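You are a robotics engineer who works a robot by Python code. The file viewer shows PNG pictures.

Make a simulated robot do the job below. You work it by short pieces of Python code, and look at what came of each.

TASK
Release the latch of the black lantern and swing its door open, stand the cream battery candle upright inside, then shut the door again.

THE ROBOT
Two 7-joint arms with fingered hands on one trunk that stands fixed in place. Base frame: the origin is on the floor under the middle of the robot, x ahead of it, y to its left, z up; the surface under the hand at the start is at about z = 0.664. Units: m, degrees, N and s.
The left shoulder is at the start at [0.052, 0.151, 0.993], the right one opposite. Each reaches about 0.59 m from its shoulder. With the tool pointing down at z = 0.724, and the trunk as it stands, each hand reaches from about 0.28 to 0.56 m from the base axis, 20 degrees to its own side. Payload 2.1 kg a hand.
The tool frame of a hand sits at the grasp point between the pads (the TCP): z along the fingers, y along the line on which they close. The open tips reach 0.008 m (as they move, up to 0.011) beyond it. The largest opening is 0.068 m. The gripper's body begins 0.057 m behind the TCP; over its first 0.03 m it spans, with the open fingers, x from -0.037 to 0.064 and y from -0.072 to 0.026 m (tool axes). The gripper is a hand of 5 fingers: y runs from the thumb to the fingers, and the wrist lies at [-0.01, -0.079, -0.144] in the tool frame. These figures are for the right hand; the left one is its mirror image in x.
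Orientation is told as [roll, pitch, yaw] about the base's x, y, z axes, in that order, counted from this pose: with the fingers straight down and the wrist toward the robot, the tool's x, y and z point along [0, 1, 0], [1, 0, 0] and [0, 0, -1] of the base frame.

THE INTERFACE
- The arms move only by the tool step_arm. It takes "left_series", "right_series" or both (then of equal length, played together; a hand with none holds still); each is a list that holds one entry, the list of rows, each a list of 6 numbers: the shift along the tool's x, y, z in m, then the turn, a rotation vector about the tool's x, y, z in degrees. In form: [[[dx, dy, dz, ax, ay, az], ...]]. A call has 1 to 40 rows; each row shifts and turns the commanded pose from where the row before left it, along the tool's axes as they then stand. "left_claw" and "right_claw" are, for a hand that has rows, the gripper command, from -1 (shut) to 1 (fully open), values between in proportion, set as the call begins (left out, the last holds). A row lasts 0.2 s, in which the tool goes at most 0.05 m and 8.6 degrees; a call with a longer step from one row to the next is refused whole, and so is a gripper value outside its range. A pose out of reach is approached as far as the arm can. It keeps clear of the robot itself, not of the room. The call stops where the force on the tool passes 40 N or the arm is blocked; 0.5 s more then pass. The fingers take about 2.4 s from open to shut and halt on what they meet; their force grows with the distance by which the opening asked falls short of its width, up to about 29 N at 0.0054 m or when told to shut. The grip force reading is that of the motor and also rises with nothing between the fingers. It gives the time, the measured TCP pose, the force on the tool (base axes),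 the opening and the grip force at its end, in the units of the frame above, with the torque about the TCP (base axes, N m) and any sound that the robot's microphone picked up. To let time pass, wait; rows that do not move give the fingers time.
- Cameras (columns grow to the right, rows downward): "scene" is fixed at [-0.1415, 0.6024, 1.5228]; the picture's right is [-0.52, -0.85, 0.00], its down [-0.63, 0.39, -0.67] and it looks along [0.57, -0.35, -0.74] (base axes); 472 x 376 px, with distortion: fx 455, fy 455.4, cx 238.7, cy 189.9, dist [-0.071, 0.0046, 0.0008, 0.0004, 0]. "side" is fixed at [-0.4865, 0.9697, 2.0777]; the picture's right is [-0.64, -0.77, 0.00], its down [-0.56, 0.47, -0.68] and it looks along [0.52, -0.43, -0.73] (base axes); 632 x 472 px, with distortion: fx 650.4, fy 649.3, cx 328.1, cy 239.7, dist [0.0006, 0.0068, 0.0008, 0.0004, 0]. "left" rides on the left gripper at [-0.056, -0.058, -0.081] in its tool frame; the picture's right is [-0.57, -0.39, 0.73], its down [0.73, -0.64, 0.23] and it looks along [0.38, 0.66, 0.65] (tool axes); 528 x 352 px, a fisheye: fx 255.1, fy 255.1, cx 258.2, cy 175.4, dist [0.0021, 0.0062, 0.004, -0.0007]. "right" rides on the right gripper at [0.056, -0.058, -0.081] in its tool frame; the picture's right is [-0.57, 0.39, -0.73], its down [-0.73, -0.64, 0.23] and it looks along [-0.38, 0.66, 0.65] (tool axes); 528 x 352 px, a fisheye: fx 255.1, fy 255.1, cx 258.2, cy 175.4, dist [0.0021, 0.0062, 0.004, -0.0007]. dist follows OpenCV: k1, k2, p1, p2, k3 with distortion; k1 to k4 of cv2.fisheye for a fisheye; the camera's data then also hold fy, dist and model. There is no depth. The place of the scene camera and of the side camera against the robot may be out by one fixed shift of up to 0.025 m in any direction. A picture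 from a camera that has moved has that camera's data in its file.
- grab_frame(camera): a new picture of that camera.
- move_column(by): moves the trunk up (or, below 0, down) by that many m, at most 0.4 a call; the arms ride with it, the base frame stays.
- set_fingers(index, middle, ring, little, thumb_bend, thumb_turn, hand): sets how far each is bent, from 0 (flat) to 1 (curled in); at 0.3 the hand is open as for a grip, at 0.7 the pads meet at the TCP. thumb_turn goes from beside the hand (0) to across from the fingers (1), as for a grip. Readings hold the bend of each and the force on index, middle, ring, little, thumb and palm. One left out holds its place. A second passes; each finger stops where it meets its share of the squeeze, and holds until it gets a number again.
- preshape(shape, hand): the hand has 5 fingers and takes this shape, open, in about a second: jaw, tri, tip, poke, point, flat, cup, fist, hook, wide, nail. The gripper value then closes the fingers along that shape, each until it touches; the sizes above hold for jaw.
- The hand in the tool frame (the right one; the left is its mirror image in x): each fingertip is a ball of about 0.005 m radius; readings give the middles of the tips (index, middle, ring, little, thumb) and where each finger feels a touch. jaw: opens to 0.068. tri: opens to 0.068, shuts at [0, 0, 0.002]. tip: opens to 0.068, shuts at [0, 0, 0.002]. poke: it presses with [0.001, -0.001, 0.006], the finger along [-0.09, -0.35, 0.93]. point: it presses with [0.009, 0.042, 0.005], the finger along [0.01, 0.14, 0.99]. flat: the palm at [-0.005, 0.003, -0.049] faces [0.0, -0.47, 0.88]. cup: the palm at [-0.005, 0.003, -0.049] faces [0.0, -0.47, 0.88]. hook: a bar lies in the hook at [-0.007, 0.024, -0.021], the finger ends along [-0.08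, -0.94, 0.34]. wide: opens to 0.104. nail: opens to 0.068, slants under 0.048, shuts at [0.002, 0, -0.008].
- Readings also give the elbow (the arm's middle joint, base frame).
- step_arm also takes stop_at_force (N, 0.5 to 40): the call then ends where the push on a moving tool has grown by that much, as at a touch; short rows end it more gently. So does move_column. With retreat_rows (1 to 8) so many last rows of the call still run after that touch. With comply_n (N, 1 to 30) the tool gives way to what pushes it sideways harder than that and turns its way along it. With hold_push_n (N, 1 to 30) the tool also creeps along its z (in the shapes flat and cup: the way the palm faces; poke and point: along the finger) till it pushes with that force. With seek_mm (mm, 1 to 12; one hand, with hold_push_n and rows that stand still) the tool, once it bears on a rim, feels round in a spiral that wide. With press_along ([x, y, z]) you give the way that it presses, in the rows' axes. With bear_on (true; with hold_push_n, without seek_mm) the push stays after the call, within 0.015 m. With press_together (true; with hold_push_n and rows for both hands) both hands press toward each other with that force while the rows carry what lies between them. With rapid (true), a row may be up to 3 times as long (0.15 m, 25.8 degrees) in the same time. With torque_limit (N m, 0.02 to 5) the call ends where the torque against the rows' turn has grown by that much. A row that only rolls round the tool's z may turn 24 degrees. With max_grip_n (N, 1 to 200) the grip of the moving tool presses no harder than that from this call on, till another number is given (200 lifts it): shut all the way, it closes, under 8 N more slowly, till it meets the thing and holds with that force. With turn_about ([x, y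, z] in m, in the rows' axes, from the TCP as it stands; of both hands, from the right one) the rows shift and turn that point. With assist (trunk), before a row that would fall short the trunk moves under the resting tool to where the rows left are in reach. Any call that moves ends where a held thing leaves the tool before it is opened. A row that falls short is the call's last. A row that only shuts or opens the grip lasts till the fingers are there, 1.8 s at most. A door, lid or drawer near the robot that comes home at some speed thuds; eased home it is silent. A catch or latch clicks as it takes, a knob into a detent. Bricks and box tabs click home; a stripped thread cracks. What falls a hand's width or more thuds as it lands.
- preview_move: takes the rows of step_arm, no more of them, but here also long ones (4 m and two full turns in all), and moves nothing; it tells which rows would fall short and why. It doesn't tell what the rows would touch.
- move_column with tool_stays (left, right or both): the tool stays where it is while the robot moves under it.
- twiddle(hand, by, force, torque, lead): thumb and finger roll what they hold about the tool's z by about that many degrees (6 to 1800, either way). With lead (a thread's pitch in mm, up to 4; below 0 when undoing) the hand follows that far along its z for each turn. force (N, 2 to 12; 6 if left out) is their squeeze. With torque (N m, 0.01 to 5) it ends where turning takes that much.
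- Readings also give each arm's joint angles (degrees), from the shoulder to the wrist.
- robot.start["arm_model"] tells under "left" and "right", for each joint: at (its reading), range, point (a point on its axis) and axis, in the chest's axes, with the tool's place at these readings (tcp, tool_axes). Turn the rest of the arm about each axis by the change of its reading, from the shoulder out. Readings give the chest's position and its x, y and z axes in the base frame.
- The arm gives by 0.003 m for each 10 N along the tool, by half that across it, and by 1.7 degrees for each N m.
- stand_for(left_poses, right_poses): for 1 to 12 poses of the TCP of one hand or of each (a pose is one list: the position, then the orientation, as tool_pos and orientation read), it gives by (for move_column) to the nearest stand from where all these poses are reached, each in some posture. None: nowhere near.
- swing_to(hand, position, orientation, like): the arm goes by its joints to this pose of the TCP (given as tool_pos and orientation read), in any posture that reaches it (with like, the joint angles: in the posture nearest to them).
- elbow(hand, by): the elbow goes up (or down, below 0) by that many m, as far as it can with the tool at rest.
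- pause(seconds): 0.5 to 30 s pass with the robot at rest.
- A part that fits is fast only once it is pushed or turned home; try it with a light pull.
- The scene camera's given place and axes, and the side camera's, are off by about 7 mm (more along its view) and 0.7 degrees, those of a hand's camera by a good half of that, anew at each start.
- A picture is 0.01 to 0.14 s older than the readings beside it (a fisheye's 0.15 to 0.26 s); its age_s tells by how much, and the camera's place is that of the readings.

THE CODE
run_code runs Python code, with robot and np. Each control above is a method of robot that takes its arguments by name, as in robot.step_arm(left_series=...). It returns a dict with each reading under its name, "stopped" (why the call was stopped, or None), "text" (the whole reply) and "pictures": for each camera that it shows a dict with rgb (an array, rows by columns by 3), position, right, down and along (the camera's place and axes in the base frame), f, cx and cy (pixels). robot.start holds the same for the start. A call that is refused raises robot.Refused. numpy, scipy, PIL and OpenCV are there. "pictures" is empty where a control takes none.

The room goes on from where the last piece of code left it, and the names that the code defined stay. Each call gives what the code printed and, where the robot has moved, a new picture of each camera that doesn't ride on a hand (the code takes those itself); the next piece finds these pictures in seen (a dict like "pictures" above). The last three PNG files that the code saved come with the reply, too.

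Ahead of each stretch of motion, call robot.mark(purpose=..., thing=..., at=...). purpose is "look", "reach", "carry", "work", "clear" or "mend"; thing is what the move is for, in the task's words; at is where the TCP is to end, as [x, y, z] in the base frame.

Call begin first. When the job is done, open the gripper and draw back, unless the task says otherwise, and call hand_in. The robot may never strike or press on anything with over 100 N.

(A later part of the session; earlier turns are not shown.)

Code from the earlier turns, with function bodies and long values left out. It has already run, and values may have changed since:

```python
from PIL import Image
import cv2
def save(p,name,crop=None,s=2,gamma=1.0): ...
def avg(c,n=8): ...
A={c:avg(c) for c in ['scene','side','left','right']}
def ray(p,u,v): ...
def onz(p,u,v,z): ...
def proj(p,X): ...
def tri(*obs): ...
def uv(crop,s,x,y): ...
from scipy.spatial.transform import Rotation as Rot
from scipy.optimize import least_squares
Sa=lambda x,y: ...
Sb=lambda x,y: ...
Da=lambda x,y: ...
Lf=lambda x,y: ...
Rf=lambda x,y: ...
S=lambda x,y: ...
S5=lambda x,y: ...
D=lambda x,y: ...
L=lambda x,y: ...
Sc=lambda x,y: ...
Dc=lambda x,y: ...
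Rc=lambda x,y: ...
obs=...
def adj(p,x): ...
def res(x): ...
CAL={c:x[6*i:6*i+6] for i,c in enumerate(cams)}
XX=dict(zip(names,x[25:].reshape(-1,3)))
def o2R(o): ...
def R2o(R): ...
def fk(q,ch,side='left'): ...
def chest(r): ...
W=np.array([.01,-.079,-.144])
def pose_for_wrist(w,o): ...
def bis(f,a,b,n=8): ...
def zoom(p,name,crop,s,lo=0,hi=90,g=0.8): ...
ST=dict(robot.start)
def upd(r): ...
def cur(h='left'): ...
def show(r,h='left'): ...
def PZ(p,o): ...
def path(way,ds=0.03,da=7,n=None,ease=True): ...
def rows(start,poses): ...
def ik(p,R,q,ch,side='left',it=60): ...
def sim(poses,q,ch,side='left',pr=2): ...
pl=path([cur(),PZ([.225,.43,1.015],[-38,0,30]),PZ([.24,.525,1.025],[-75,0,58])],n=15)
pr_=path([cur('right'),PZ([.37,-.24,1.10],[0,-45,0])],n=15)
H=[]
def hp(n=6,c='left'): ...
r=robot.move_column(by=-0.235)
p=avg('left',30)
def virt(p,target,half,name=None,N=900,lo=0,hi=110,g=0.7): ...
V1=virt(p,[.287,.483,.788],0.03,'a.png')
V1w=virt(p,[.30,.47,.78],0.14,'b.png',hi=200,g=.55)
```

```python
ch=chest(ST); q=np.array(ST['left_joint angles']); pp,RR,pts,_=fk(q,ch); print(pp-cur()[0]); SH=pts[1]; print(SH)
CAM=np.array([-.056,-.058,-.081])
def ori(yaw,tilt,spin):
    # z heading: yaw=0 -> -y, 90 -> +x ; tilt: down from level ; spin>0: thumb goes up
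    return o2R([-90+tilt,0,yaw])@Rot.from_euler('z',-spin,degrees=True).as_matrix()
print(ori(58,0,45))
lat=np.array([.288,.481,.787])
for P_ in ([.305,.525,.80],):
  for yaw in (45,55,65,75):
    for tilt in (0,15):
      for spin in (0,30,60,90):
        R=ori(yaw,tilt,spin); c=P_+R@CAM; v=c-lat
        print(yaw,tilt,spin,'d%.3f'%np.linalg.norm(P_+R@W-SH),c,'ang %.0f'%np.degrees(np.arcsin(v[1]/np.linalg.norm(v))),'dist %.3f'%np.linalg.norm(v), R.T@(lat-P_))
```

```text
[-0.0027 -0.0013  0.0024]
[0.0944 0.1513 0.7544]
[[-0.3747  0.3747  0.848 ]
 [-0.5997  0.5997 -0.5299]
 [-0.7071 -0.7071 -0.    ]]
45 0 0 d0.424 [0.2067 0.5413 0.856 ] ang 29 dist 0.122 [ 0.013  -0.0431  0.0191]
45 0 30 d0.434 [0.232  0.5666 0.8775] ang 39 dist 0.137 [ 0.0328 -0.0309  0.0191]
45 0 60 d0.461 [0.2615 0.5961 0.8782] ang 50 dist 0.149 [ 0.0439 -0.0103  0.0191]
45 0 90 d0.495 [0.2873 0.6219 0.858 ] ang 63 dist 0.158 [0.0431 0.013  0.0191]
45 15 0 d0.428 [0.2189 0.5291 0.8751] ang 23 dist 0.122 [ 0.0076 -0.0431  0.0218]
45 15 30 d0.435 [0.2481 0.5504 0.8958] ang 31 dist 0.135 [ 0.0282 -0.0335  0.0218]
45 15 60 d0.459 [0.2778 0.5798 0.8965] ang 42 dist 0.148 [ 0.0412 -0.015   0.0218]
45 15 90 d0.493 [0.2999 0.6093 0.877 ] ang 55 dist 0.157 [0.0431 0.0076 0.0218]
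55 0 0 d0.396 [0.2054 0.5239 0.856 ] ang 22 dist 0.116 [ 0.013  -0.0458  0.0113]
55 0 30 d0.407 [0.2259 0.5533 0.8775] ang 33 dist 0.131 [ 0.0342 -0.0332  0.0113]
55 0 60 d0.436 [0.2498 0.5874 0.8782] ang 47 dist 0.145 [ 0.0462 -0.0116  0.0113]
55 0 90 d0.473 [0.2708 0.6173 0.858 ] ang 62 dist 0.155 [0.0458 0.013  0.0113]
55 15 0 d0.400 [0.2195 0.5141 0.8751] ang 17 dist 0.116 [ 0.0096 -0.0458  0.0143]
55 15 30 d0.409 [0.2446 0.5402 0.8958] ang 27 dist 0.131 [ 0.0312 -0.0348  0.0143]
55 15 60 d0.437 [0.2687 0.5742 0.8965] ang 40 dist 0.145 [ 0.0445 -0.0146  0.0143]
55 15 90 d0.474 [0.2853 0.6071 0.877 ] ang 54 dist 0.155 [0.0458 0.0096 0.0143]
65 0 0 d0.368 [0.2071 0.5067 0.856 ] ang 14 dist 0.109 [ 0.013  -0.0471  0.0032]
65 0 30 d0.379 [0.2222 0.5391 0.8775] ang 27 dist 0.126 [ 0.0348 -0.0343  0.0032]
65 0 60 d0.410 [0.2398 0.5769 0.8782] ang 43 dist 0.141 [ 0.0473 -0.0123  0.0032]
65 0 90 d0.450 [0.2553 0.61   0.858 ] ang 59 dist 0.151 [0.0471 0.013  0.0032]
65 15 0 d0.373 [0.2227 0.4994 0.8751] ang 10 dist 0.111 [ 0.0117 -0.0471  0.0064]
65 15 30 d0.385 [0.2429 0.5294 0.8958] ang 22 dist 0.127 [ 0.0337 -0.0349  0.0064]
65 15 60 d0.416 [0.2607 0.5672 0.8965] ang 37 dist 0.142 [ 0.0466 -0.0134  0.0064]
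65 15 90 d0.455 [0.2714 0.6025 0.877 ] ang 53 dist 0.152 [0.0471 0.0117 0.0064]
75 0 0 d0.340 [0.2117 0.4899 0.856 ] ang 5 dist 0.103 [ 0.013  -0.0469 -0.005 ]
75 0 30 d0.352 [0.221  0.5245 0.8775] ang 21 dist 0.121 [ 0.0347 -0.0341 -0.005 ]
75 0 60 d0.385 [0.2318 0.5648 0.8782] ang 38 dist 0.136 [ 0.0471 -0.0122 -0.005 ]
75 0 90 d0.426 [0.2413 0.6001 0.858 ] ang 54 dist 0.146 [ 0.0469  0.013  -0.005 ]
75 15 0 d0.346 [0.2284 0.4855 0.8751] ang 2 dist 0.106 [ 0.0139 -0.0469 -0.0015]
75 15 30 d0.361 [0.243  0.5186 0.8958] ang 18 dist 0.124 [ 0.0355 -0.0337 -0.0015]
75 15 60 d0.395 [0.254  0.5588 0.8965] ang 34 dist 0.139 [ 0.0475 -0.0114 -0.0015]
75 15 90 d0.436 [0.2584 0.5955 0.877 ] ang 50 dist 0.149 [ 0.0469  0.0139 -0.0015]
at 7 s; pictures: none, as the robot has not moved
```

```python
p=H[-1]; Rt=p['tcp'][1]
camT={k:Rt.T@p[k] for k in('right','down','along')}; camT['position']=Rt.T@(p['position']-p['tcp'][0]); print(camT)
CT=dict(p); CT.update(camT)
best=[]
for xx in (.27,.28,.29,.30,.31):
 for yy in (.52,.53,.54,.55):
  for zz in (.77,.785,.80):
   for yaw in (50,56,62,68):
    for tilt in (-10,0,10):
     for spin in (15,30,45):
        R=ori(yaw,tilt,spin);P_=np.array([xx,yy,zz]); d=np.linalg.norm(P_+R@W-SH)
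        if d>.408: continue
        th=P_+R@[0,-.039,0]
        if th[1]<.505 and th[0]>.262: continue
        u,v=proj(CT,R.T@(lat-P_))[0]
        if not((u>345 and v<320) or (u>270 and v<255)): continue
        u2=proj(CT,R.T@(lat+[.001,0,0]-P_))[0]-[u,v];u3=proj(CT,R.T@(lat+[0,0,.001]-P_))[0]-[u,v]
        best.append((round(abs(u2[0]*u3[1]-u2[1]*u3[0]),2),xx,yy,zz,yaw,tilt,spin,round(u),round(v),round(d,3),th))
best.sort(key=lambda b:-b[0])
for b in best[:10]: print(b)
for s in (15,30): print([b for b in best if b[6]==s][:3])
```

```text
{'right': array([-0.5632, -0.3882,  0.7293]), 'down': array([ 0.7357, -0.6376,  0.2287]), 'along': array([0.3761, 0.6654, 0.6447]), 'position': array([-0.0547, -0.0579, -0.0813])}
(np.float64(2.69), 0.29, 0.54, 0.77, 56, 10, 15, 380, 308, np.float64(0.406), array([0.2704, 0.5078, 0.7799]))
(np.float64(2.63), 0.29, 0.54, 0.77, 56, 0, 15, 373, 310, np.float64(0.406), array([0.2689, 0.5088, 0.7801]))
(np.float64(2.62), 0.29, 0.54, 0.77, 62, 10, 15, 376, 318, np.float64(0.39), array([0.2739, 0.5059, 0.7799]))
(np.float64(2.56), 0.29, 0.54, 0.77, 62, 0, 15, 370, 319, np.float64(0.389), array([0.2723, 0.5067, 0.7801]))
(np.float64(2.54), 0.29, 0.54, 0.77, 56, -10, 15, 364, 313, np.float64(0.405), array([0.2675, 0.5097, 0.7799]))
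(np.float64(2.45), 0.28, 0.52, 0.77, 50, 10, 30, 352, 272, np.float64(0.408), array([0.2609, 0.492 , 0.7892]))
(np.float64(2.44), 0.28, 0.54, 0.77, 62, 10, 30, 361, 320, np.float64(0.396), array([0.2671, 0.5086, 0.7892]))
(np.float64(2.37), 0.28, 0.53, 0.77, 56, 0, 30, 350, 295, np.float64(0.402), array([0.2611, 0.502 , 0.7895]))
(np.float64(2.36), 0.27, 0.52, 0.77, 56, 10, 45, 347, 278, np.float64(0.402), array([0.2585, 0.4945, 0.7972]))
(np.float64(2.35), 0.28, 0.55, 0.77, 62, 10, 15, 394, 318, np.float64(0.399), array([0.2639, 0.5159, 0.7799]))
[(np.float64(2.69), 0.29, 0.54, 0.77, 56, 10, 15, 380, 308, np.float64(0.406), array([0.2704, 0.5078, 0.7799])), (np.float64(2.63), 0.29, 0.54, 0.77, 56, 0, 15, 373, 310, np.float64(0.406), array([0.2689, 0.5088, 0.7801])), (np.float64(2.62), 0.29, 0.54, 0.77, 62, 10, 15, 376, 318, np.float64(0.39), array([0.2739, 0.5059, 0.7799]))]
[(np.float64(2.45), 0.28, 0.52, 0.77, 50, 10, 30, 352, 272, np.float64(0.408), array([0.2609, 0.492 , 0.7892])), (np.float64(2.44), 0.28, 0.54, 0.77, 62, 10, 30, 361, 320, np.float64(0.396), array([0.2671, 0.5086, 0.7892])), (np.float64(2.37), 0.28, 0.53, 0.77, 56, 0, 30, 350, 295, np.float64(0.402), array([0.2611, 0.502 , 0.7895]))]
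at 7 s; pictures: none, as the robot has not moved
```

```python
def go(way,h='left',ds=0.03,da=7,n=None,ease=True,extra=0,prev=True,start=None,**kw):
    s=start or cur(h); ps=path([s]+way,ds,da,n,ease); rw=rows(s,ps)+[[0]*6]*extra
    if prev:
        t=robot.preview_move(**{h+'_series':[rw]})['text']
        if 'every row is in reach' not in t: print('NOT MOVED',t); return None
    r=robot.step_arm(**{h+'_series':[rw]},**kw); show(r); return r
P_=np.array([.285,.54,.777]);R=ori(56,8,18)
print(proj(CT,R.T@(lat-P_)),np.linalg.norm(P_+R@W-SH))
robot.mark(purpose='reach',thing='latch of the black lantern',at=P_.tolist())
go([(P_,R)],ds=.02)
p=hp(30); save(p,'l.png',None,2,0.55); V2=virt(p,[.289,.483,.787],0.025,'a.png')
```

```text
[[364.9389 308.1323]] 0.4076405686097354
t 9.4 stopped None
   left_tool_pos: [0.2846, 0.5394, 0.7769]
   left_orientation: [-81.4, 17.7, 58.6]
   left_contact_force: [-0.5, 0.5, 0.5]
   left_ft_torque: [-0.01, 0.0, -0.01]
   left_width: 0.0678
   left_finger_force: 0.0
   left_shape: jaw
   left_bend: [0.3, 0.3, 0.3, 0.3, 0.3, 0.97]
   left_finger forces: [0.0, 0.0, 0.0, 0.1, 0.0, 0.1]
   left_fingertips: [[-0.0036, 0.0379, 0.0021], [0.0071, 0.0392, 0.0031], [0.0176, 0.0387, -0.0003], [0.028, 0.0373, -0.0129], [0.0001, -0.0391, 0.0009]]
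   left_joint angles: [113.1, 106.3, -68.1, 46.1, 134.7, -68.5, 36.2]
   left_elbow: [0.0555, 0.367, 0.7614]
   left joints allow a turn about the tool's z of: [50.0, -20.0]
   trunk travel left (down, up): [0.001, 0.904]
   chest position: [0.0794, 0.0021, 0.7599]
   chest axes: [[0.9394, -0.0003, -0.3427], [0.0, 1.0, -0.0009], [0.3427, 0.0009, 0.9394]]
at 9 s; pictures: scene, side, l.png, a.png
```

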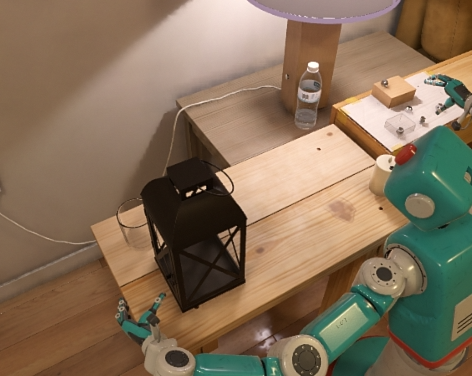

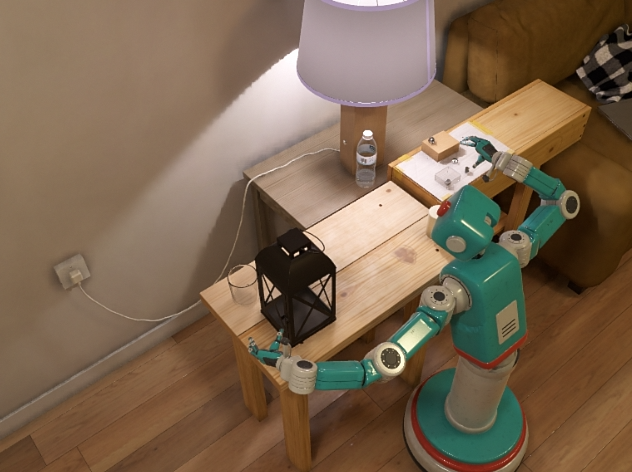

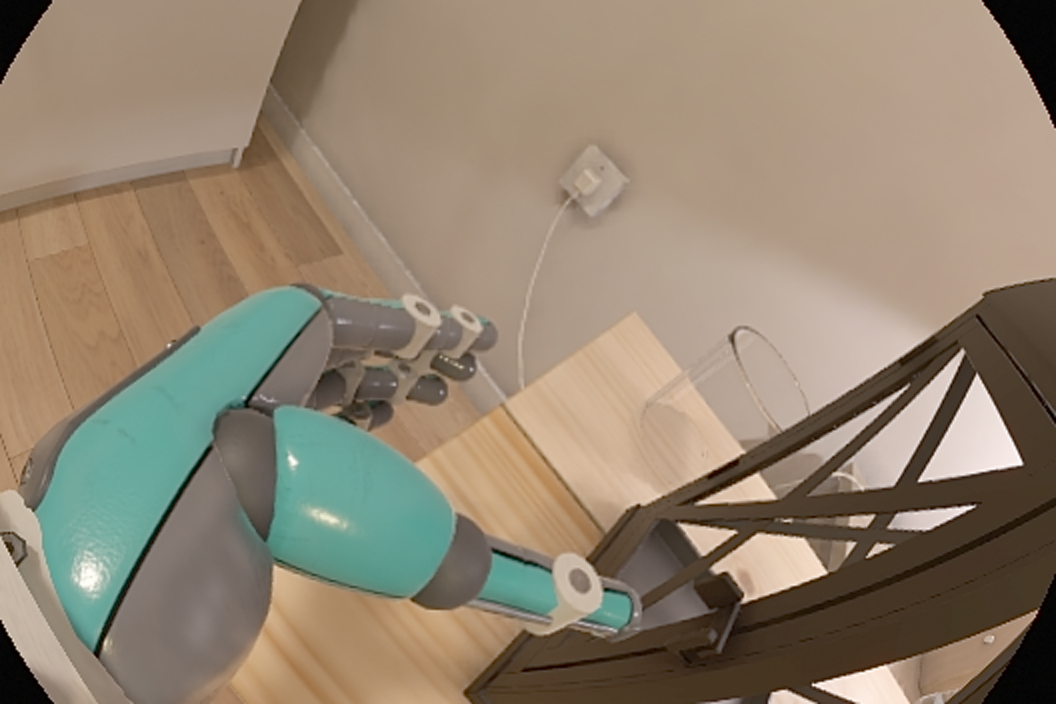

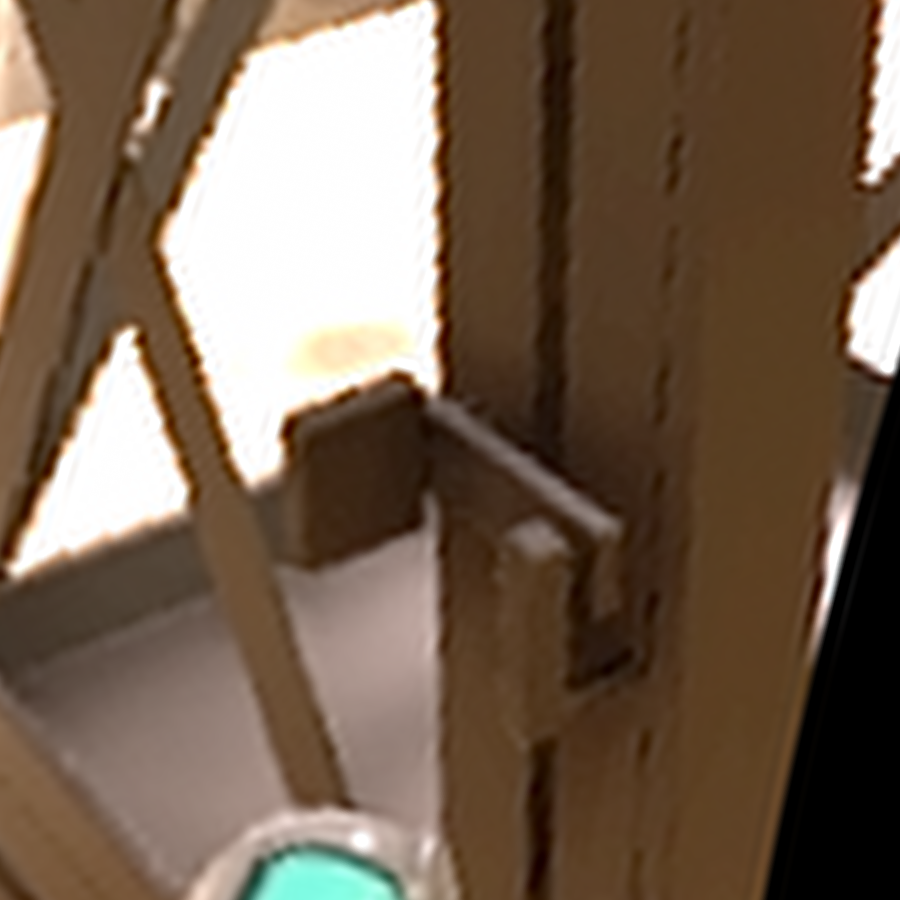

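```python
f={'tab top outer':((355,452),(298,443)),'tab bot outer':((355,565),(308,570)),'tab bot inner':((465,557),(422,522)),'tab top inner':((470,447),(416,402)),
'bar far top':((485,432),(405,370)),'bar end top':((532,575),(607,532)),'bar end bot':((530,642),(605,620)),'keeper top':((480,578),(550,556)),'keeper bot':((478,737),(548,738)),'keeper root':((585,712),(635,662)),'pivot':((528,493),(468,410))}
for k,(a,b) in f.items(): print(k,tri((V1,*a),(V2,*b)))
V2z=virt(H[-1],[.289,.48,.787],0.015,'a.png',lo=3,hi=50,g=.9)
V1z=virt(H[-2],[.289,.48,.785],0.015,'b.png',lo=3,hi=70,g=.9)
V2w=virt(H[-1],[.32,.47,.78],0.17,'c.png',N=1100,hi=160,g=.55)
```

```text
tab top outer (array([0.2977, 0.4874, 0.7835]), [0.001, 0.001])
tab bot outer (array([0.2969, 0.4876, 0.7747]), [0.0012, 0.0012])
tab bot inner (array([0.2961, 0.4796, 0.775 ]), [0.0013, 0.0013])
tab top inner (array([0.2972, 0.4792, 0.7833]), [0.0011, 0.0011])
bar far top (array([0.3009, 0.4772, 0.7826]), [0.0014, 0.0014])
bar end top (array([0.2808, 0.4785, 0.7827]), [0.0011, 0.0011])
bar end bot (array([0.2804, 0.4786, 0.7773]), [0.0008, 0.0008])
keeper top (array([0.2817, 0.4818, 0.7822]), [0.001, 0.001])
keeper bot (array([0.2813, 0.4819, 0.7694]), [0.0009, 0.0009])
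keeper root (array([0.2827, 0.4739, 0.7698]), [0.0013, 0.0013])
pivot (array([0.2981, 0.4745, 0.7794]), [0.0019, 0.0019])
at 9 s; pictures: a.png, b.png, c.png
```

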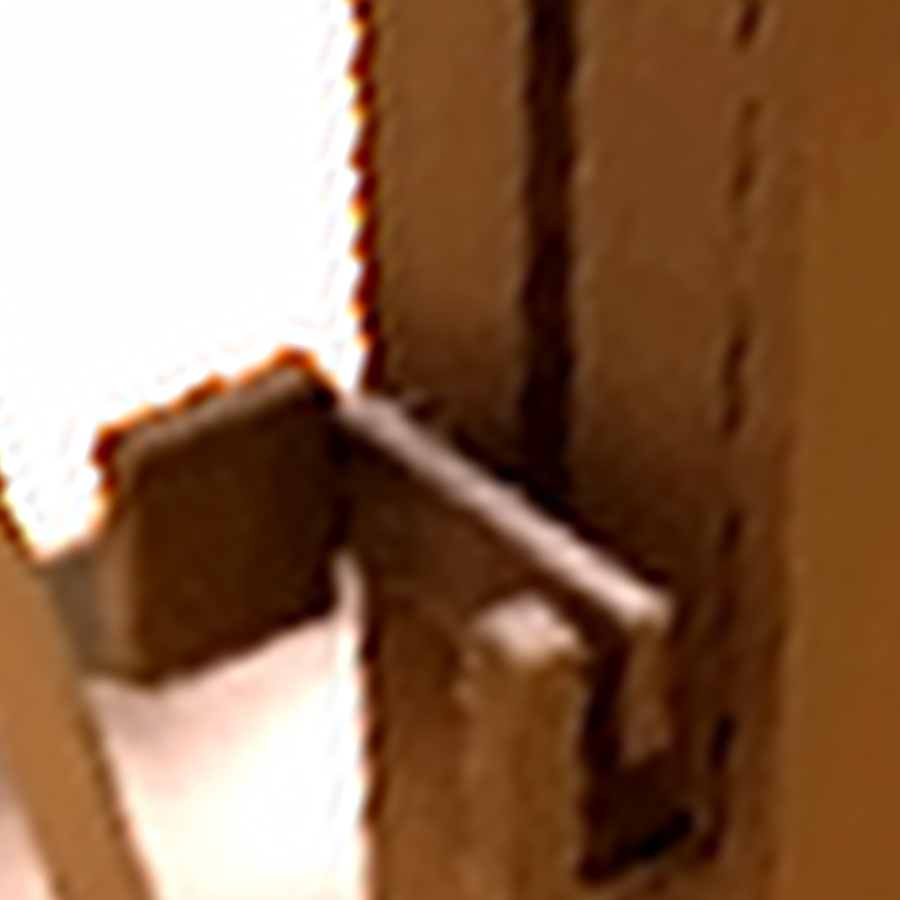

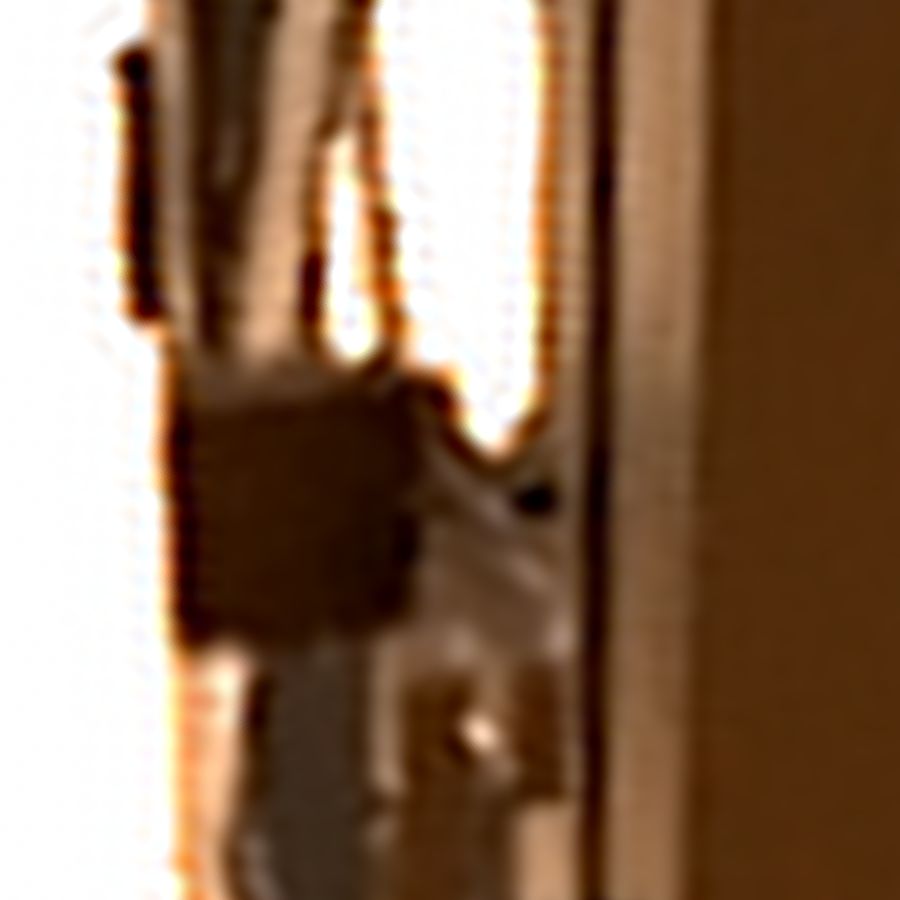

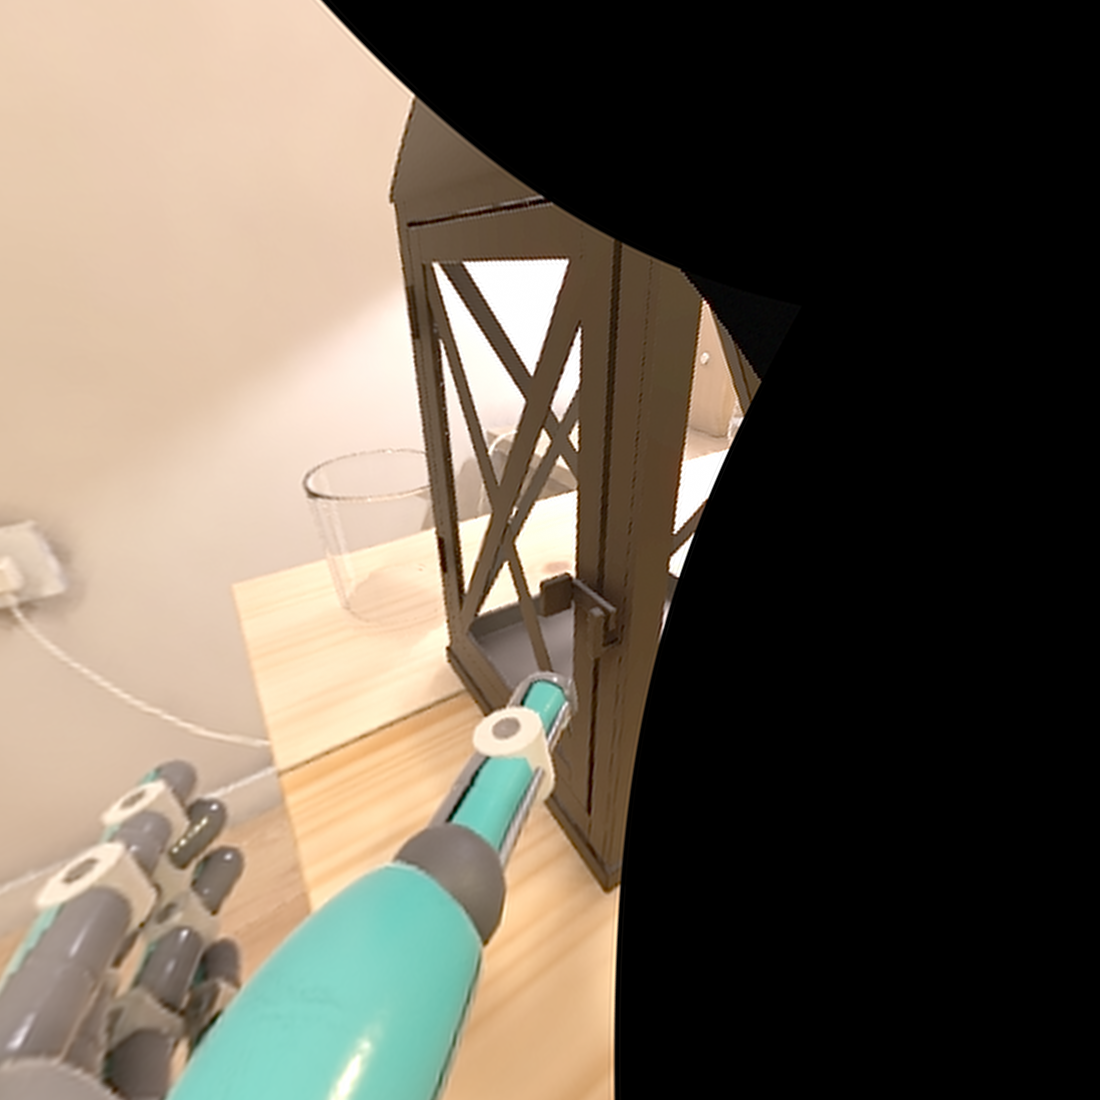

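```python
HA=dict(A['left']); HA['tcp']=(np.array(robot.start['left_tool_pos']),o2R(robot.start['left_orientation']))
VW={'left':HA,'h0':H[0],'h1':H[1],'h2':H[2]}
g=lambda c,x,y:(c,*uv((0,0),2,x,y))
new={'t_cFL':[g('h0',534,504),g('h1',632,351),g('h2',636,311)],
't_gapL':[g('h1',538,438),g('h2',502,405),g('h0',447,608)],
't_cNL':[g('h1',305,630),Lf(625,664)],
't_bnl':[g('h1',557,662),g('h2',464,694),L(755,970)],
'tnl':[g('h1',942,235)],'tfl':[g('h1',875,210),g('h2',984,294)],
'sock1':[g('h0',515,328),g('h1',560,227),g('h2',593,144)],
'sock2':[g('h0',552,352),g('h1',604,247),g('h2',629,178)],
'cabtop':[g('h0',277,115),g('h1',303,9)],
'lampbtn':[g('h0',950,646),g('h2',989,639)],
'sideT':[g('h0',797,528)],
'capfl':[g('h0',773,520)],'capnl':[g('h0',716,621)],'capnr':[g('h0',813,680)],
'keep':[g('h0',483,697)],
}
def montage(items,name,half=10,s=9,cols=6,gam=.55):
    tiles=[]
    for lab,pic,u,v in items:
        n=2*half*s; M=np.array([[1/s,0,u-half],[0,1/s,v-half]])
        im=cv2.warpAffine((255*(pic['rgb']/255.)**gam).astype(np.float32),M,(n,n),flags=cv2.INTER_CUBIC|cv2.WARP_INVERSE_MAP)
        im=(im-im.min())/(im.max()-im.min())*255; im=np.ascontiguousarray(im.astype(np.uint8))
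        cv2.circle(im,(n//2,n//2),2,(0,0,255),-1); cv2.putText(im,lab,(2,12),0,.45,(255,0,0),1); im[-1]=0; im[:,-1]=0
        tiles.append(im)
    while len(tiles)%cols: tiles.append(tiles[0]*0)
    Image.fromarray(np.vstack([np.hstack(tiles[i:i+cols]) for i in range(0,len(tiles),cols)])).save(name)
items=[(k+' '+c,VW[c],u,v) for k,o in new.items() for c,u,v in o]
montage(items,'a.png')
im=cv2.resize((255*(H[0]['rgb']/255.)**.55).astype(np.uint8)[130:340,140:350],None,fx=5,fy=5,interpolation=cv2.INTER_CUBIC)
CT0=dict(CT); CT0['position']=CAM
for t in ST['left_fingertips']:
    u,v=proj(CT0,t)[0]; rr=255*.005/np.linalg.norm(t-CAM)
    cv2.circle(im,(int((u-140+.5)*5),int((v-130+.5)*5)),int(rr*5),(255,0,0),1)
Image.fromarray(im).save('b.png')
for k,p in VW.items(): print(k,p['tcp'][1].T@(p['position']-p['tcp'][0]),p['tcp'][1].T@p['along'],p['tcp'][1].T@p['right'])
```

```text
left [-0.0536 -0.0584 -0.0813] [0.3783 0.6626 0.6465] [-0.5668 -0.3864  0.7277]
h0 [-0.0557 -0.0569 -0.0804] [0.3763 0.6653 0.6447] [-0.565  -0.3868  0.7288]
h1 [-0.0547 -0.0579 -0.0813] [0.3761 0.6654 0.6447] [-0.5632 -0.3882  0.7293]
h2 [-0.055  -0.0567 -0.0812] [0.3768 0.6648 0.6451] [-0.566  -0.3861  0.7284]
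at 9 s; pictures: a.png, b.png
```

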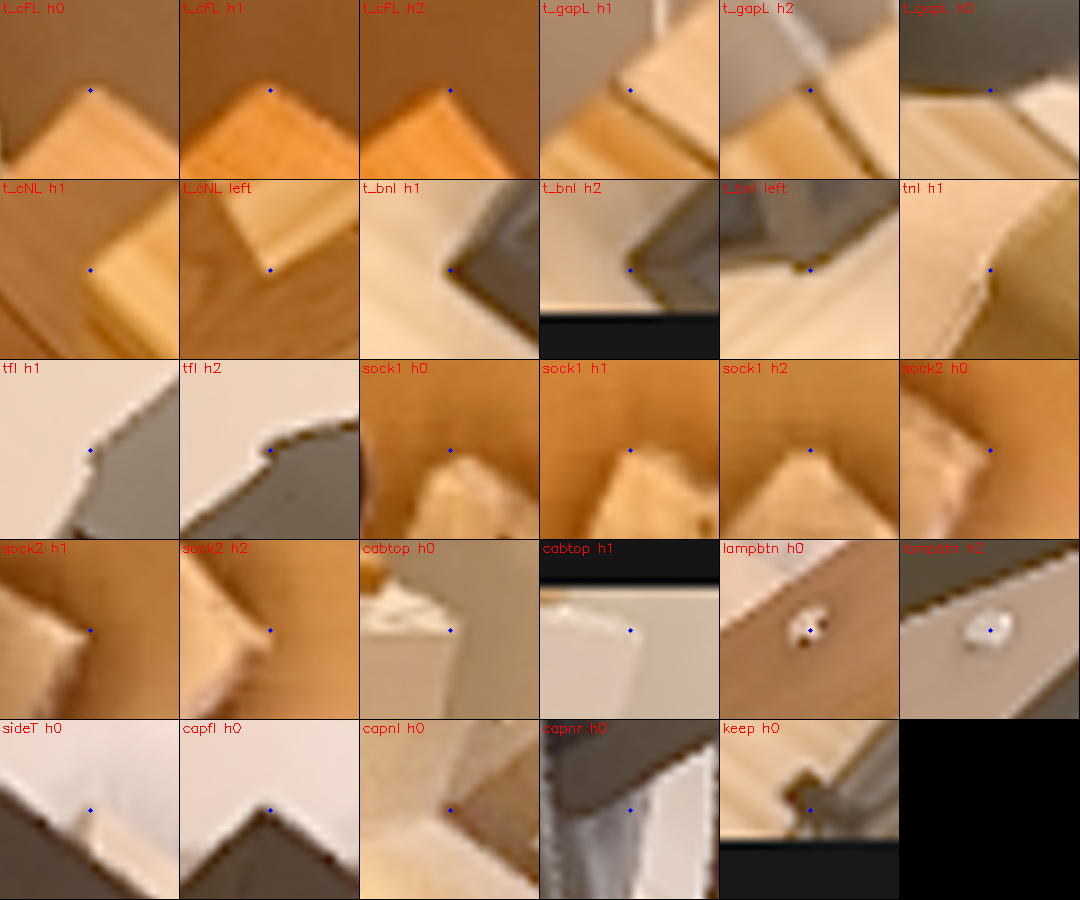

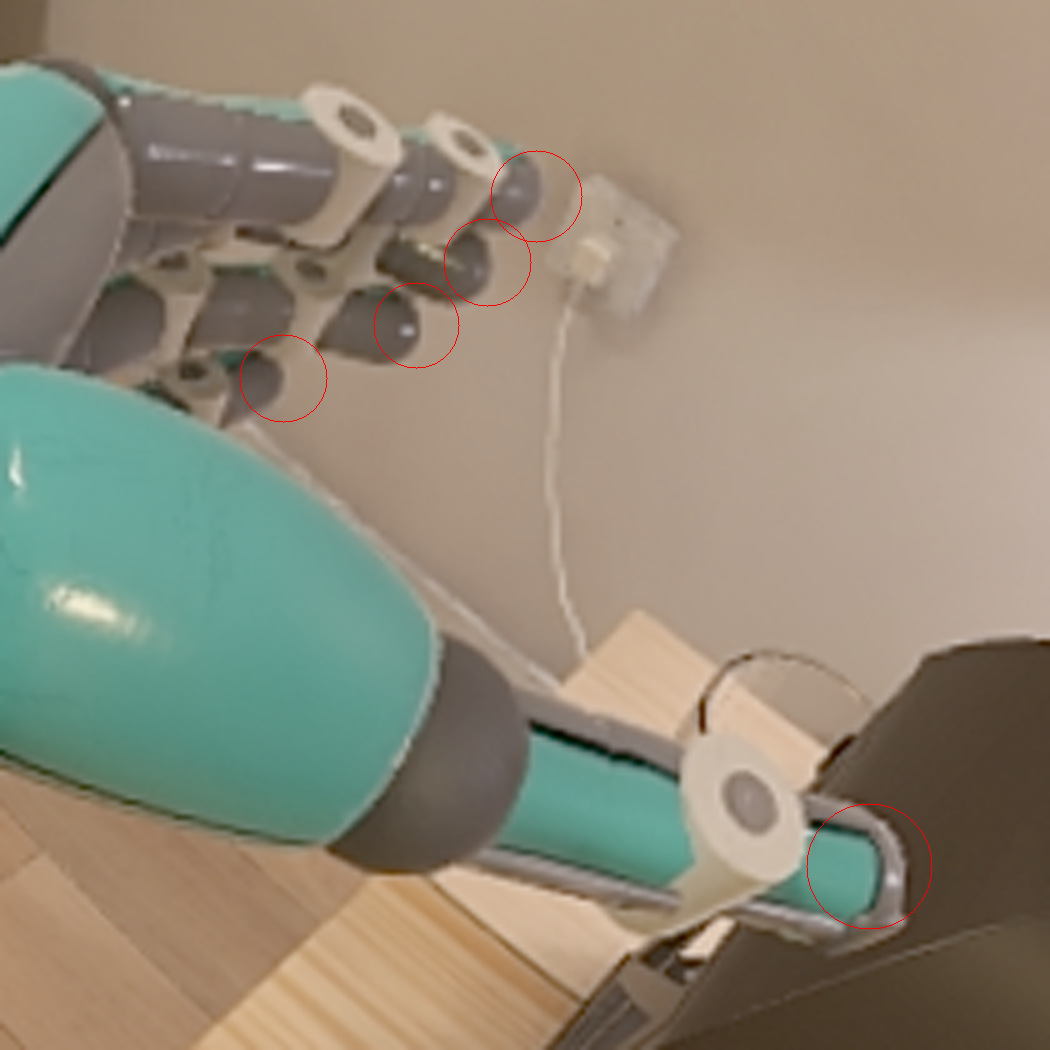

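```python
r=robot.grab_frame(camera='left'); print(r['text'][:400])
def vv(V,c,x,y):
    o,d=ray(V,x,y); return (c,*proj(VW[c],o+d*.1)[0])
def dd(o,dx,dy): return (o[0],o[1]+dx/9,o[2]+dy/9)
O={k:list(v) for k,v in obs.items() if k not in('knob','latch')}
O['t_cFL']+=[dd(new['t_cFL'][0],1,-5),dd(new['t_cFL'][1],-4,-6),dd(new['t_cFL'][2],-6,0)]
O['t_gapL']+=[dd(new['t_gapL'][0],-17,-7),dd(new['t_gapL'][1],-4,-3)]
O['t_cNL']+=[dd(new['t_cNL'][0],0,0)]
O['t_bnl']=O['t_bnl'][:2]+[dd(new['t_bnl'][0],-6,1),dd(new['t_bnl'][1],-6,-6)]
O['tnl']+=[dd(new['tnl'][0],0,3)]
O['tfl']+=[dd(new['tfl'][0],-4,10),dd(new['tfl'][1],-8,5)]
O['sock1']=[dd(new['sock1'][0],6,2),dd(new['sock1'][1],0,0),dd(new['sock1'][2],-3,-2)]
O['sock2']=[dd(new['sock2'][0],-1,7),dd(new['sock2'][1],-3,6),dd(new['sock2'][2],-1,10)]
O['lampbtn']+=[dd(new['lampbtn'][0],0,-2),dd(new['lampbtn'][1],-1,-1)]
O['capfl']=[dd(new['capfl'][0],-5,-5),S5(386,190),D(456,188)]
O['capnl']=[dd(new['capnl'][0],-4,0),S5(452,305),D(568,300)]
for k,(a,b) in f.items():
    if k!='pivot': O[k]=[vv(V1,'h1',*a),vv(V2,'h2',*b)]
O['tabc']=[vv(V1,'h1',411,505),vv(V2,'h2',361,484),('scene',*uv((158,262),24,258,362)),('side',*uv((270,303),24,305,350))]
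def adjT(p,x,dx=np.zeros(6)):
    Rt=p['tcp'][1]; return adj(p,np.r_[Rt@x[:3],Rt@x[3:]]+dx)
def bundle(O):
    nm=list(O); hv=list(VW); k0=25+6*len(hv)
    def cs(x):
        C={c:adj(A[c],x[6*i:6*i+6]) for i,c in ((0,'scene'),(1,'side'),(3,'right'))}
        for j,c in enumerate(hv): C[c]=adjT(VW[c],x[12:18],x[25+6*j:31+6*j])
        return C
    x0=np.r_[CAL['scene'],CAL['side'],np.zeros(6),CAL['right'],.665,np.zeros(6*len(hv))]
    C0=cs(x0); X0=[XX[n] if n in XX else tri(*[(C0[c],u,v) for c,u,v in O[n]])[0] for n in nm]
    byc={c:[(i,u,v) for i,n in enumerate(nm) for cc,u,v in O[n] if cc==c] for c in C0}
    def res(x):
        C=cs(x); Xa=x[k0:].reshape(-1,3); X=dict(zip(nm,Xa)); r=[]
        for i in range(4): r+=list(x[6*i:6*i+3]/(0.015 if i<2 else 0.003))+list(x[6*i+3:6*i+6]/np.radians(.5 if i<2 else .3))
        for j in range(len(hv)): r+=list(x[25+6*j:28+6*j]/.0006)+list(x[28+6*j:31+6*j]/np.radians(.1))
        r.append((x[24]-.664)/.002)
        for c,l in byc.items():
            if l: l=np.array(l); r+=list(((proj(C[c],Xa[l[:,0].astype(int)])-l[:,1:])/.5).ravel())
        for n in nm:
            if n[:2]=='t_': r.append((X[n][2]-x[24])/.0005)
        r+=list((X['lthumb']-[.2256-.0391,.3006,.999])/.002)+list((X['rthumb']-[.4153-.0392,.0028,.973])/.002)
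        for a,b in(('tnr','t_bnr'),('tnl','t_bnl'),('tfl','t_bfl'),('tfr','t_bfr')):
            r+=list((X[a][:2]-X[b][:2])/.0015); r.append((X[a][2]-X['tnr'][2])/.001)
        return np.array(r)
    s=least_squares(res,np.r_[x0,np.ravel(X0)],loss='soft_l1',max_nfev=60); x=s.x
    return x,cs(x),dict(zip(nm,x[k0:].reshape(-1,3)))
x,C,X2=bundle(O); LC=x[12:18]
print(x[:24].reshape(4,6)*[1,1,1,57.3,57.3,57.3],x[24]);print(x[25:49].reshape(4,6)*[1,1,1,57.3,57.3,57.3])
for n in O: print(n,X2[n],[(c,np.round(proj(C[c],X2[n])[0]-[u,v],1).tolist()) for c,u,v in O[n]])
```

```text
taken
[[ 0.0102 -0.0001 -0.0236 -0.2942  0.4485  0.1067]
 [-0.0052  0.0167 -0.0075  0.2788  0.0482  0.1374]
 [-0.0026 -0.0005  0.0024 -0.1416 -0.1461  0.2657]
 [ 0.0038 -0.0017  0.0022 -0.0871 -0.1558  0.1842]] 0.6635923772013784
[[-0.0002  0.      0.0001  0.0412  0.0248 -0.0139]
 [ 0.0003  0.0002  0.0002  0.0154 -0.077   0.0773]
 [ 0.0001 -0.0001  0.0008 -0.0067 -0.0463 -0.0237]
 [-0.0001 -0.0003 -0.0012 -0.0237  0.0504 -0.0169]]
t_bnl [0.28   0.4746 0.6636] [('scene', [0.1, 0.4]), ('side', [-0.2, 0.3]), ('h1', [0.2, 0.1]), ('h2', [0.3, -0.2])]
t_bnr [0.2762 0.3321 0.6636] [('scene', [-0.1, -0.2]), ('side', [0.1, 0.8]), ('left', [-0.1, -0.2])]
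t_bfl [0.424  0.4698 0.6636] [('scene', [0.7, 0.5]), ('side', [-0.4, -0.4])]
t_bfr [0.4222 0.3285 0.6637] [('left', [0.4, 0.1])]
tnr [0.2769 0.3324 0.8784] [('scene', [-0.2, 0.3]), ('side', [0.0, -0.1]), ('left', [0.2, -0.0])]
tnl [0.282  0.4729 0.8789] [('scene', [-0.0, 0.2]), ('side', [-0.2, 0.3]), ('h1', [0.0, 0.0])]
tfl [0.4234 0.4691 0.8781] [('scene', [0.1, -0.1]), ('side', [-0.7, 0.2]), ('h1', [-0.0, 0.2]), ('h2', [0.2, -0.1])]
tfr [0.4206 0.3277 0.8773] [('left', [-0.4, -0.1])]
t_screw [0.2782 0.4462 0.6636] [('scene', [-0.1, 0.1]), ('side', [0.3, 0.2]), ('left', [-0.1, -0.3])]
t_knot [0.3279 0.2601 0.6635] [('scene', [0.5, -0.1]), ('side', [0.4, -0.3]), ('left', [-0.8, 0.3])]
t_cFL [0.5824 0.5616 0.6636] [('scene', [-0.1, 0.0]), ('side', [0.3, -0.4]), ('h0', [0.2, -0.0]), ('h1', [-0.2, -0.3]), ('h2', [-0.2, 0.2])]
t_cNL [0.2135 0.5616 0.6634] [('scene', [-0.2, -0.6]), ('side', [0.2, -0.7]), ('left', [-0.0, 0.6]), ('h1', [-0.1, 0.0])]
t_gapL [0.3985 0.5618 0.6637] [('scene', [-0.5, 0.1]), ('side', [-0.1, 0.3]), ('h1', [-0.1, 0.3]), ('h2', [0.4, 0.1])]
t_cFR [ 0.5831 -0.1534  0.6636] [('side', [-0.3, -0.2]), ('right', [-0.1, 0.2])]
t_gapR [ 0.3992 -0.1554  0.6636] [('right', [0.0, -0.0])]
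t_knot2 [ 0.5525 -0.1166  0.6636] [('side', [0.1, 0.3]), ('right', [0.1, -0.1])]
t_screw2 [ 0.2789 -0.0524  0.6636] [('side', [-0.1, -0.1]), ('right', [0.0, -0.1]), ('left', [0.2, -0.0])]
t_screw3 [ 0.52   -0.0519  0.6636] [('right', [0.0, -0.2]), ('left', [0.3, -0.0])]
sideT [0.9687 0.1593 0.6158] [('scene', [-0.1, -0.2]), ('side', [0.1, -0.1]), ('right', [-0.2, 0.2]), ('left', [-0.1, 0.0])]
btn [ 0.3093 -0.0862  0.7575] [('scene', [-0.0, -0.0]), ('side', [0.0, 0.0])]
ctop [ 0.3301 -0.0986  0.7486] [('scene', [-0.5, 0.1]), ('side', [-0.4, 0.2]), ('right', [0.2, 0.4])]
ball1 [ 0.4217 -0.2388  0.7207] [('scene', [0.2, 0.1]), ('side', [0.1, -0.5]), ('right', [-0.2, -0.1])]
ball2 [ 0.4842 -0.3393  0.7095] [('scene', [0.0, -0.0]), ('side', [0.0, -0.1]), ('right', [-0.1, -0.0])]
lampbtn [ 0.7602 -0.112   0.732 ] [('scene', [0.0, 0.0]), ('side', [0.3, 0.5]), ('right', [0.4, -0.2]), ('h0', [-0.1, -0.0]), ('h2', [-0.1, 0.0])]
lthumb [0.1851 0.3028 0.9961] [('scene', [-0.1, -0.3]), ('side', [0.2, 0.0])]
rthumb [0.3753 0.0033 0.9715] [('scene', [-0.0, -0.2]), ('side', [0.1, -0.0])]
gtop [0.4847 0.4758 0.7628] [('scene', [0.0, 0.0]), ('side', [-0.0, -0.1])]
sock1 [1.0004 0.8366 0.5932] [('h0', [-0.1, -0.0]), ('h1', [0.7, -0.3]), ('h2', [-0.6, 0.2])]
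sock2 [0.9819 0.7409 0.604 ] [('h0', [-0.2, -0.1]), ('h1', [0.0, 0.2]), ('h2', [0.2, -0.1])]
capfl [0.3732 0.4286 0.9686] [('h0', [-0.2, -0.0]), ('scene', [-0.2, 0.0]), ('side', [0.8, -0.7])]
capnl [0.4028 0.3893 0.86  ] [('h0', [0.3, -0.3]), ('scene', [5.2, 0.3]), ('side', [-4.9, 0.8])]
tab top outer [0.3007 0.486  0.7857] [('h1', [-0.1, 0.1]), ('h2', [0.1, -0.0])]
tab bot outer [0.3    0.4863 0.7769] [('h1', [0.2, -0.1]), ('h2', [-0.2, 0.0])]
tab bot inner [0.2995 0.4781 0.777 ] [('h1', [0.4, -0.2]), ('h2', [-0.3, 0.1])]
tab top inner [0.3005 0.4776 0.7853] [('h1', [-0.1, 0.0]), ('h2', [0.1, -0.0])]
bar far top [0.3044 0.4755 0.7846] [('h1', [0.4, -0.2]), ('h2', [-0.4, 0.1])]
bar end top [0.284  0.4769 0.7847] [('h1', [0.1, -0.0]), ('h2', [-0.1, 0.0])]
bar end bot [0.2834 0.4773 0.7794] [('h1', [-0.5, 0.2]), ('h2', [0.4, -0.1])]
keeper top [0.2848 0.4803 0.7842] [('h1', [-0.2, 0.1]), ('h2', [0.1, -0.0])]
keeper bot [0.2843 0.4805 0.7716] [('h1', [-0.2, 0.1]), ('h2', [0.1, -0.0])]
keeper root [0.286  0.4723 0.7717] [('h1', [0.4, -0.2]), ('h2', [-0.3, 0.0])]
tabc [0.2997 0.4823 0.7816] [('h1', [-0.1, -0.3]), ('h2', [-0.1, 0.1]), ('scene', [0.3, -0.7]), ('side', [0.0, -0.1])]
at 9 s; pictures: none, as the robot has not moved
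```

```python
del O['capnl']
LCEN=np.array([.3506,.4010,0]); LR=Rot.from_euler('z',-1.6,degrees=True).as_matrix()
L2B=lambda v: np.asarray(v)@LR.T+LCEN
B2L=lambda v: (np.asarray(v)-LCEN)@LR
for n in ['t_bnl','t_bnr','t_bfl','t_bfr','tnl','tfl','tnr','tab top outer','tab bot outer','tab bot inner','tab top inner','bar far top','bar end top','bar end bot','keeper top','keeper bot','keeper root','gtop']: print(n,B2L(X2[n]))
def ony(p,u,v,y):
    o,d=ray(p,u,v);o=B2L(o);d=d@LR; return o+d*(y-o[1])/d[1]
def rect(p,name,y,xr,zr,s,hi=110,step=0.01):
    xs=np.arange(xr[0],xr[1],1/s)[::-1];zs=np.arange(zr[0],zr[1],1/s)[::-1];Xg,Zg=np.meshgrid(xs,zs)
    m=proj(p,L2B(np.c_[Xg.ravel(),np.full(Xg.size,y),Zg.ravel()])).reshape(*Xg.shape,2).astype(np.float32)
    im=(np.clip(p['rgb']/hi,0,1)**.7*255).astype(np.float32)
    out=np.ascontiguousarray(np.clip(cv2.remap(im,m[...,0],m[...,1],cv2.INTER_CUBIC),0,255).astype(np.uint8))
    for xv in np.arange(np.ceil(xr[0]/step)*step,xr[1],step):
        u=int((xs[0]-xv)*s);cv2.line(out,(u,0),(u,14),(0,0,255));cv2.putText(out,'%d'%round(xv*1000),(u-10,28),0,.4,(0,0,255))
        for zv in np.arange(np.ceil(zr[0]/step)*step,zr[1],step): cv2.circle(out,(u,int((zs[0]-zv)*s)),1,(0,255,255),-1)
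    for zv in np.arange(np.ceil(zr[0]/step)*step,zr[1],step):
        v=int((zs[0]-zv)*s);cv2.putText(out,'%d'%round(zv*1000),(0,v+4),0,.4,(0,0,255))
    Image.fromarray(out).save(name)
rect(C['h2'],'a.png',.069,(-.085,.085),(.655,.89),4600)
rect(C['h2'],'b.png',.069,(-.08,-.03),(.76,.81),18000,60,.005)
for y in (.069,.071,.073):
    print(y,'pivot dot h1',ony(C['h1'],*vv(V1,'h1',528,493)[1:],y),'h2',ony(C['h2'],*vv(V2,'h2',468,408)[1:],y))
for y in (.067,.069,.071):
    print(y,'gap',ony(C['h1'],*vv(V1,'h1',563,350)[1:],y),ony(C['h2'],*vv(V2,'h2',553,250)[1:],y),'stile',ony(C['h1'],*vv(V1,'h1',535,350)[1:],y),ony(C['h2'],*vv(V2,'h2',440,250)[1:],y))
print('hinge lo',B2L(tri((C['h1'],*vv(V1,'h1',337,272)[1:]),(C['h2'],*vv(V2w,'h2',441,538)[1:]))[0]))
print('hinge hi',B2L(tri((C['h1'],*vv(V1w,'h1',375,184)[1:]),(C['h2'],*vv(V2w,'h2',410,285)[1:]))[0]))
```

```text
t_bnl [-0.0726  0.0716  0.6636]
t_bnr [-0.0725 -0.071   0.6636]
t_bfl [0.0715 0.0708 0.6636]
t_bfr [ 0.0736 -0.0704  0.6637]
tnl [-0.0706  0.0699  0.8789]
tfl [0.0709 0.0701 0.8781]
tnr [-0.0717 -0.0707  0.8784]
tab top outer [-0.0522  0.0836  0.7857]
tab bot outer [-0.053   0.0838  0.7769]
tab bot inner [-0.0533  0.0756  0.777 ]
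tab top inner [-0.0522  0.0752  0.7853]
bar far top [-0.0482  0.0732  0.7846]
bar end top [-0.0687  0.074   0.7847]
bar end bot [-0.0693  0.0744  0.7794]
keeper top [-0.068   0.0775  0.7842]
keeper bot [-0.0685  0.0777  0.7716]
keeper root [-0.0665  0.0695  0.7717]
gtop [0.132  0.0785 0.7628]
0.069 pivot dot h1 [-0.0434  0.069   0.7758] h2 [-0.0491  0.069   0.7809]
0.071 pivot dot h1 [-0.0528  0.071   0.7814] h2 [-0.0518  0.071   0.783 ]
0.073 pivot dot h1 [-0.0621  0.073   0.787 ] h2 [-0.0545  0.073   0.7851]
0.067 gap [-0.0457  0.067   0.7892] [-0.0548  0.067   0.794 ] stile [-0.0358  0.067   0.7842] [-0.0434  0.067   0.789 ]
0.069 gap [-0.0544  0.069   0.7937] [-0.0572  0.069   0.7957] stile [-0.0451  0.069   0.7891] [-0.0462  0.069   0.7909]
0.071 gap [-0.0631  0.071   0.7983] [-0.0597  0.071   0.7975] stile [-0.0544  0.071   0.7939] [-0.049   0.071   0.7928]
hinge lo [0.0579 0.0712 0.748 ]
hinge hi [0.0582 0.0711 0.8517]
at 9 s; pictures: a.png, b.png
```

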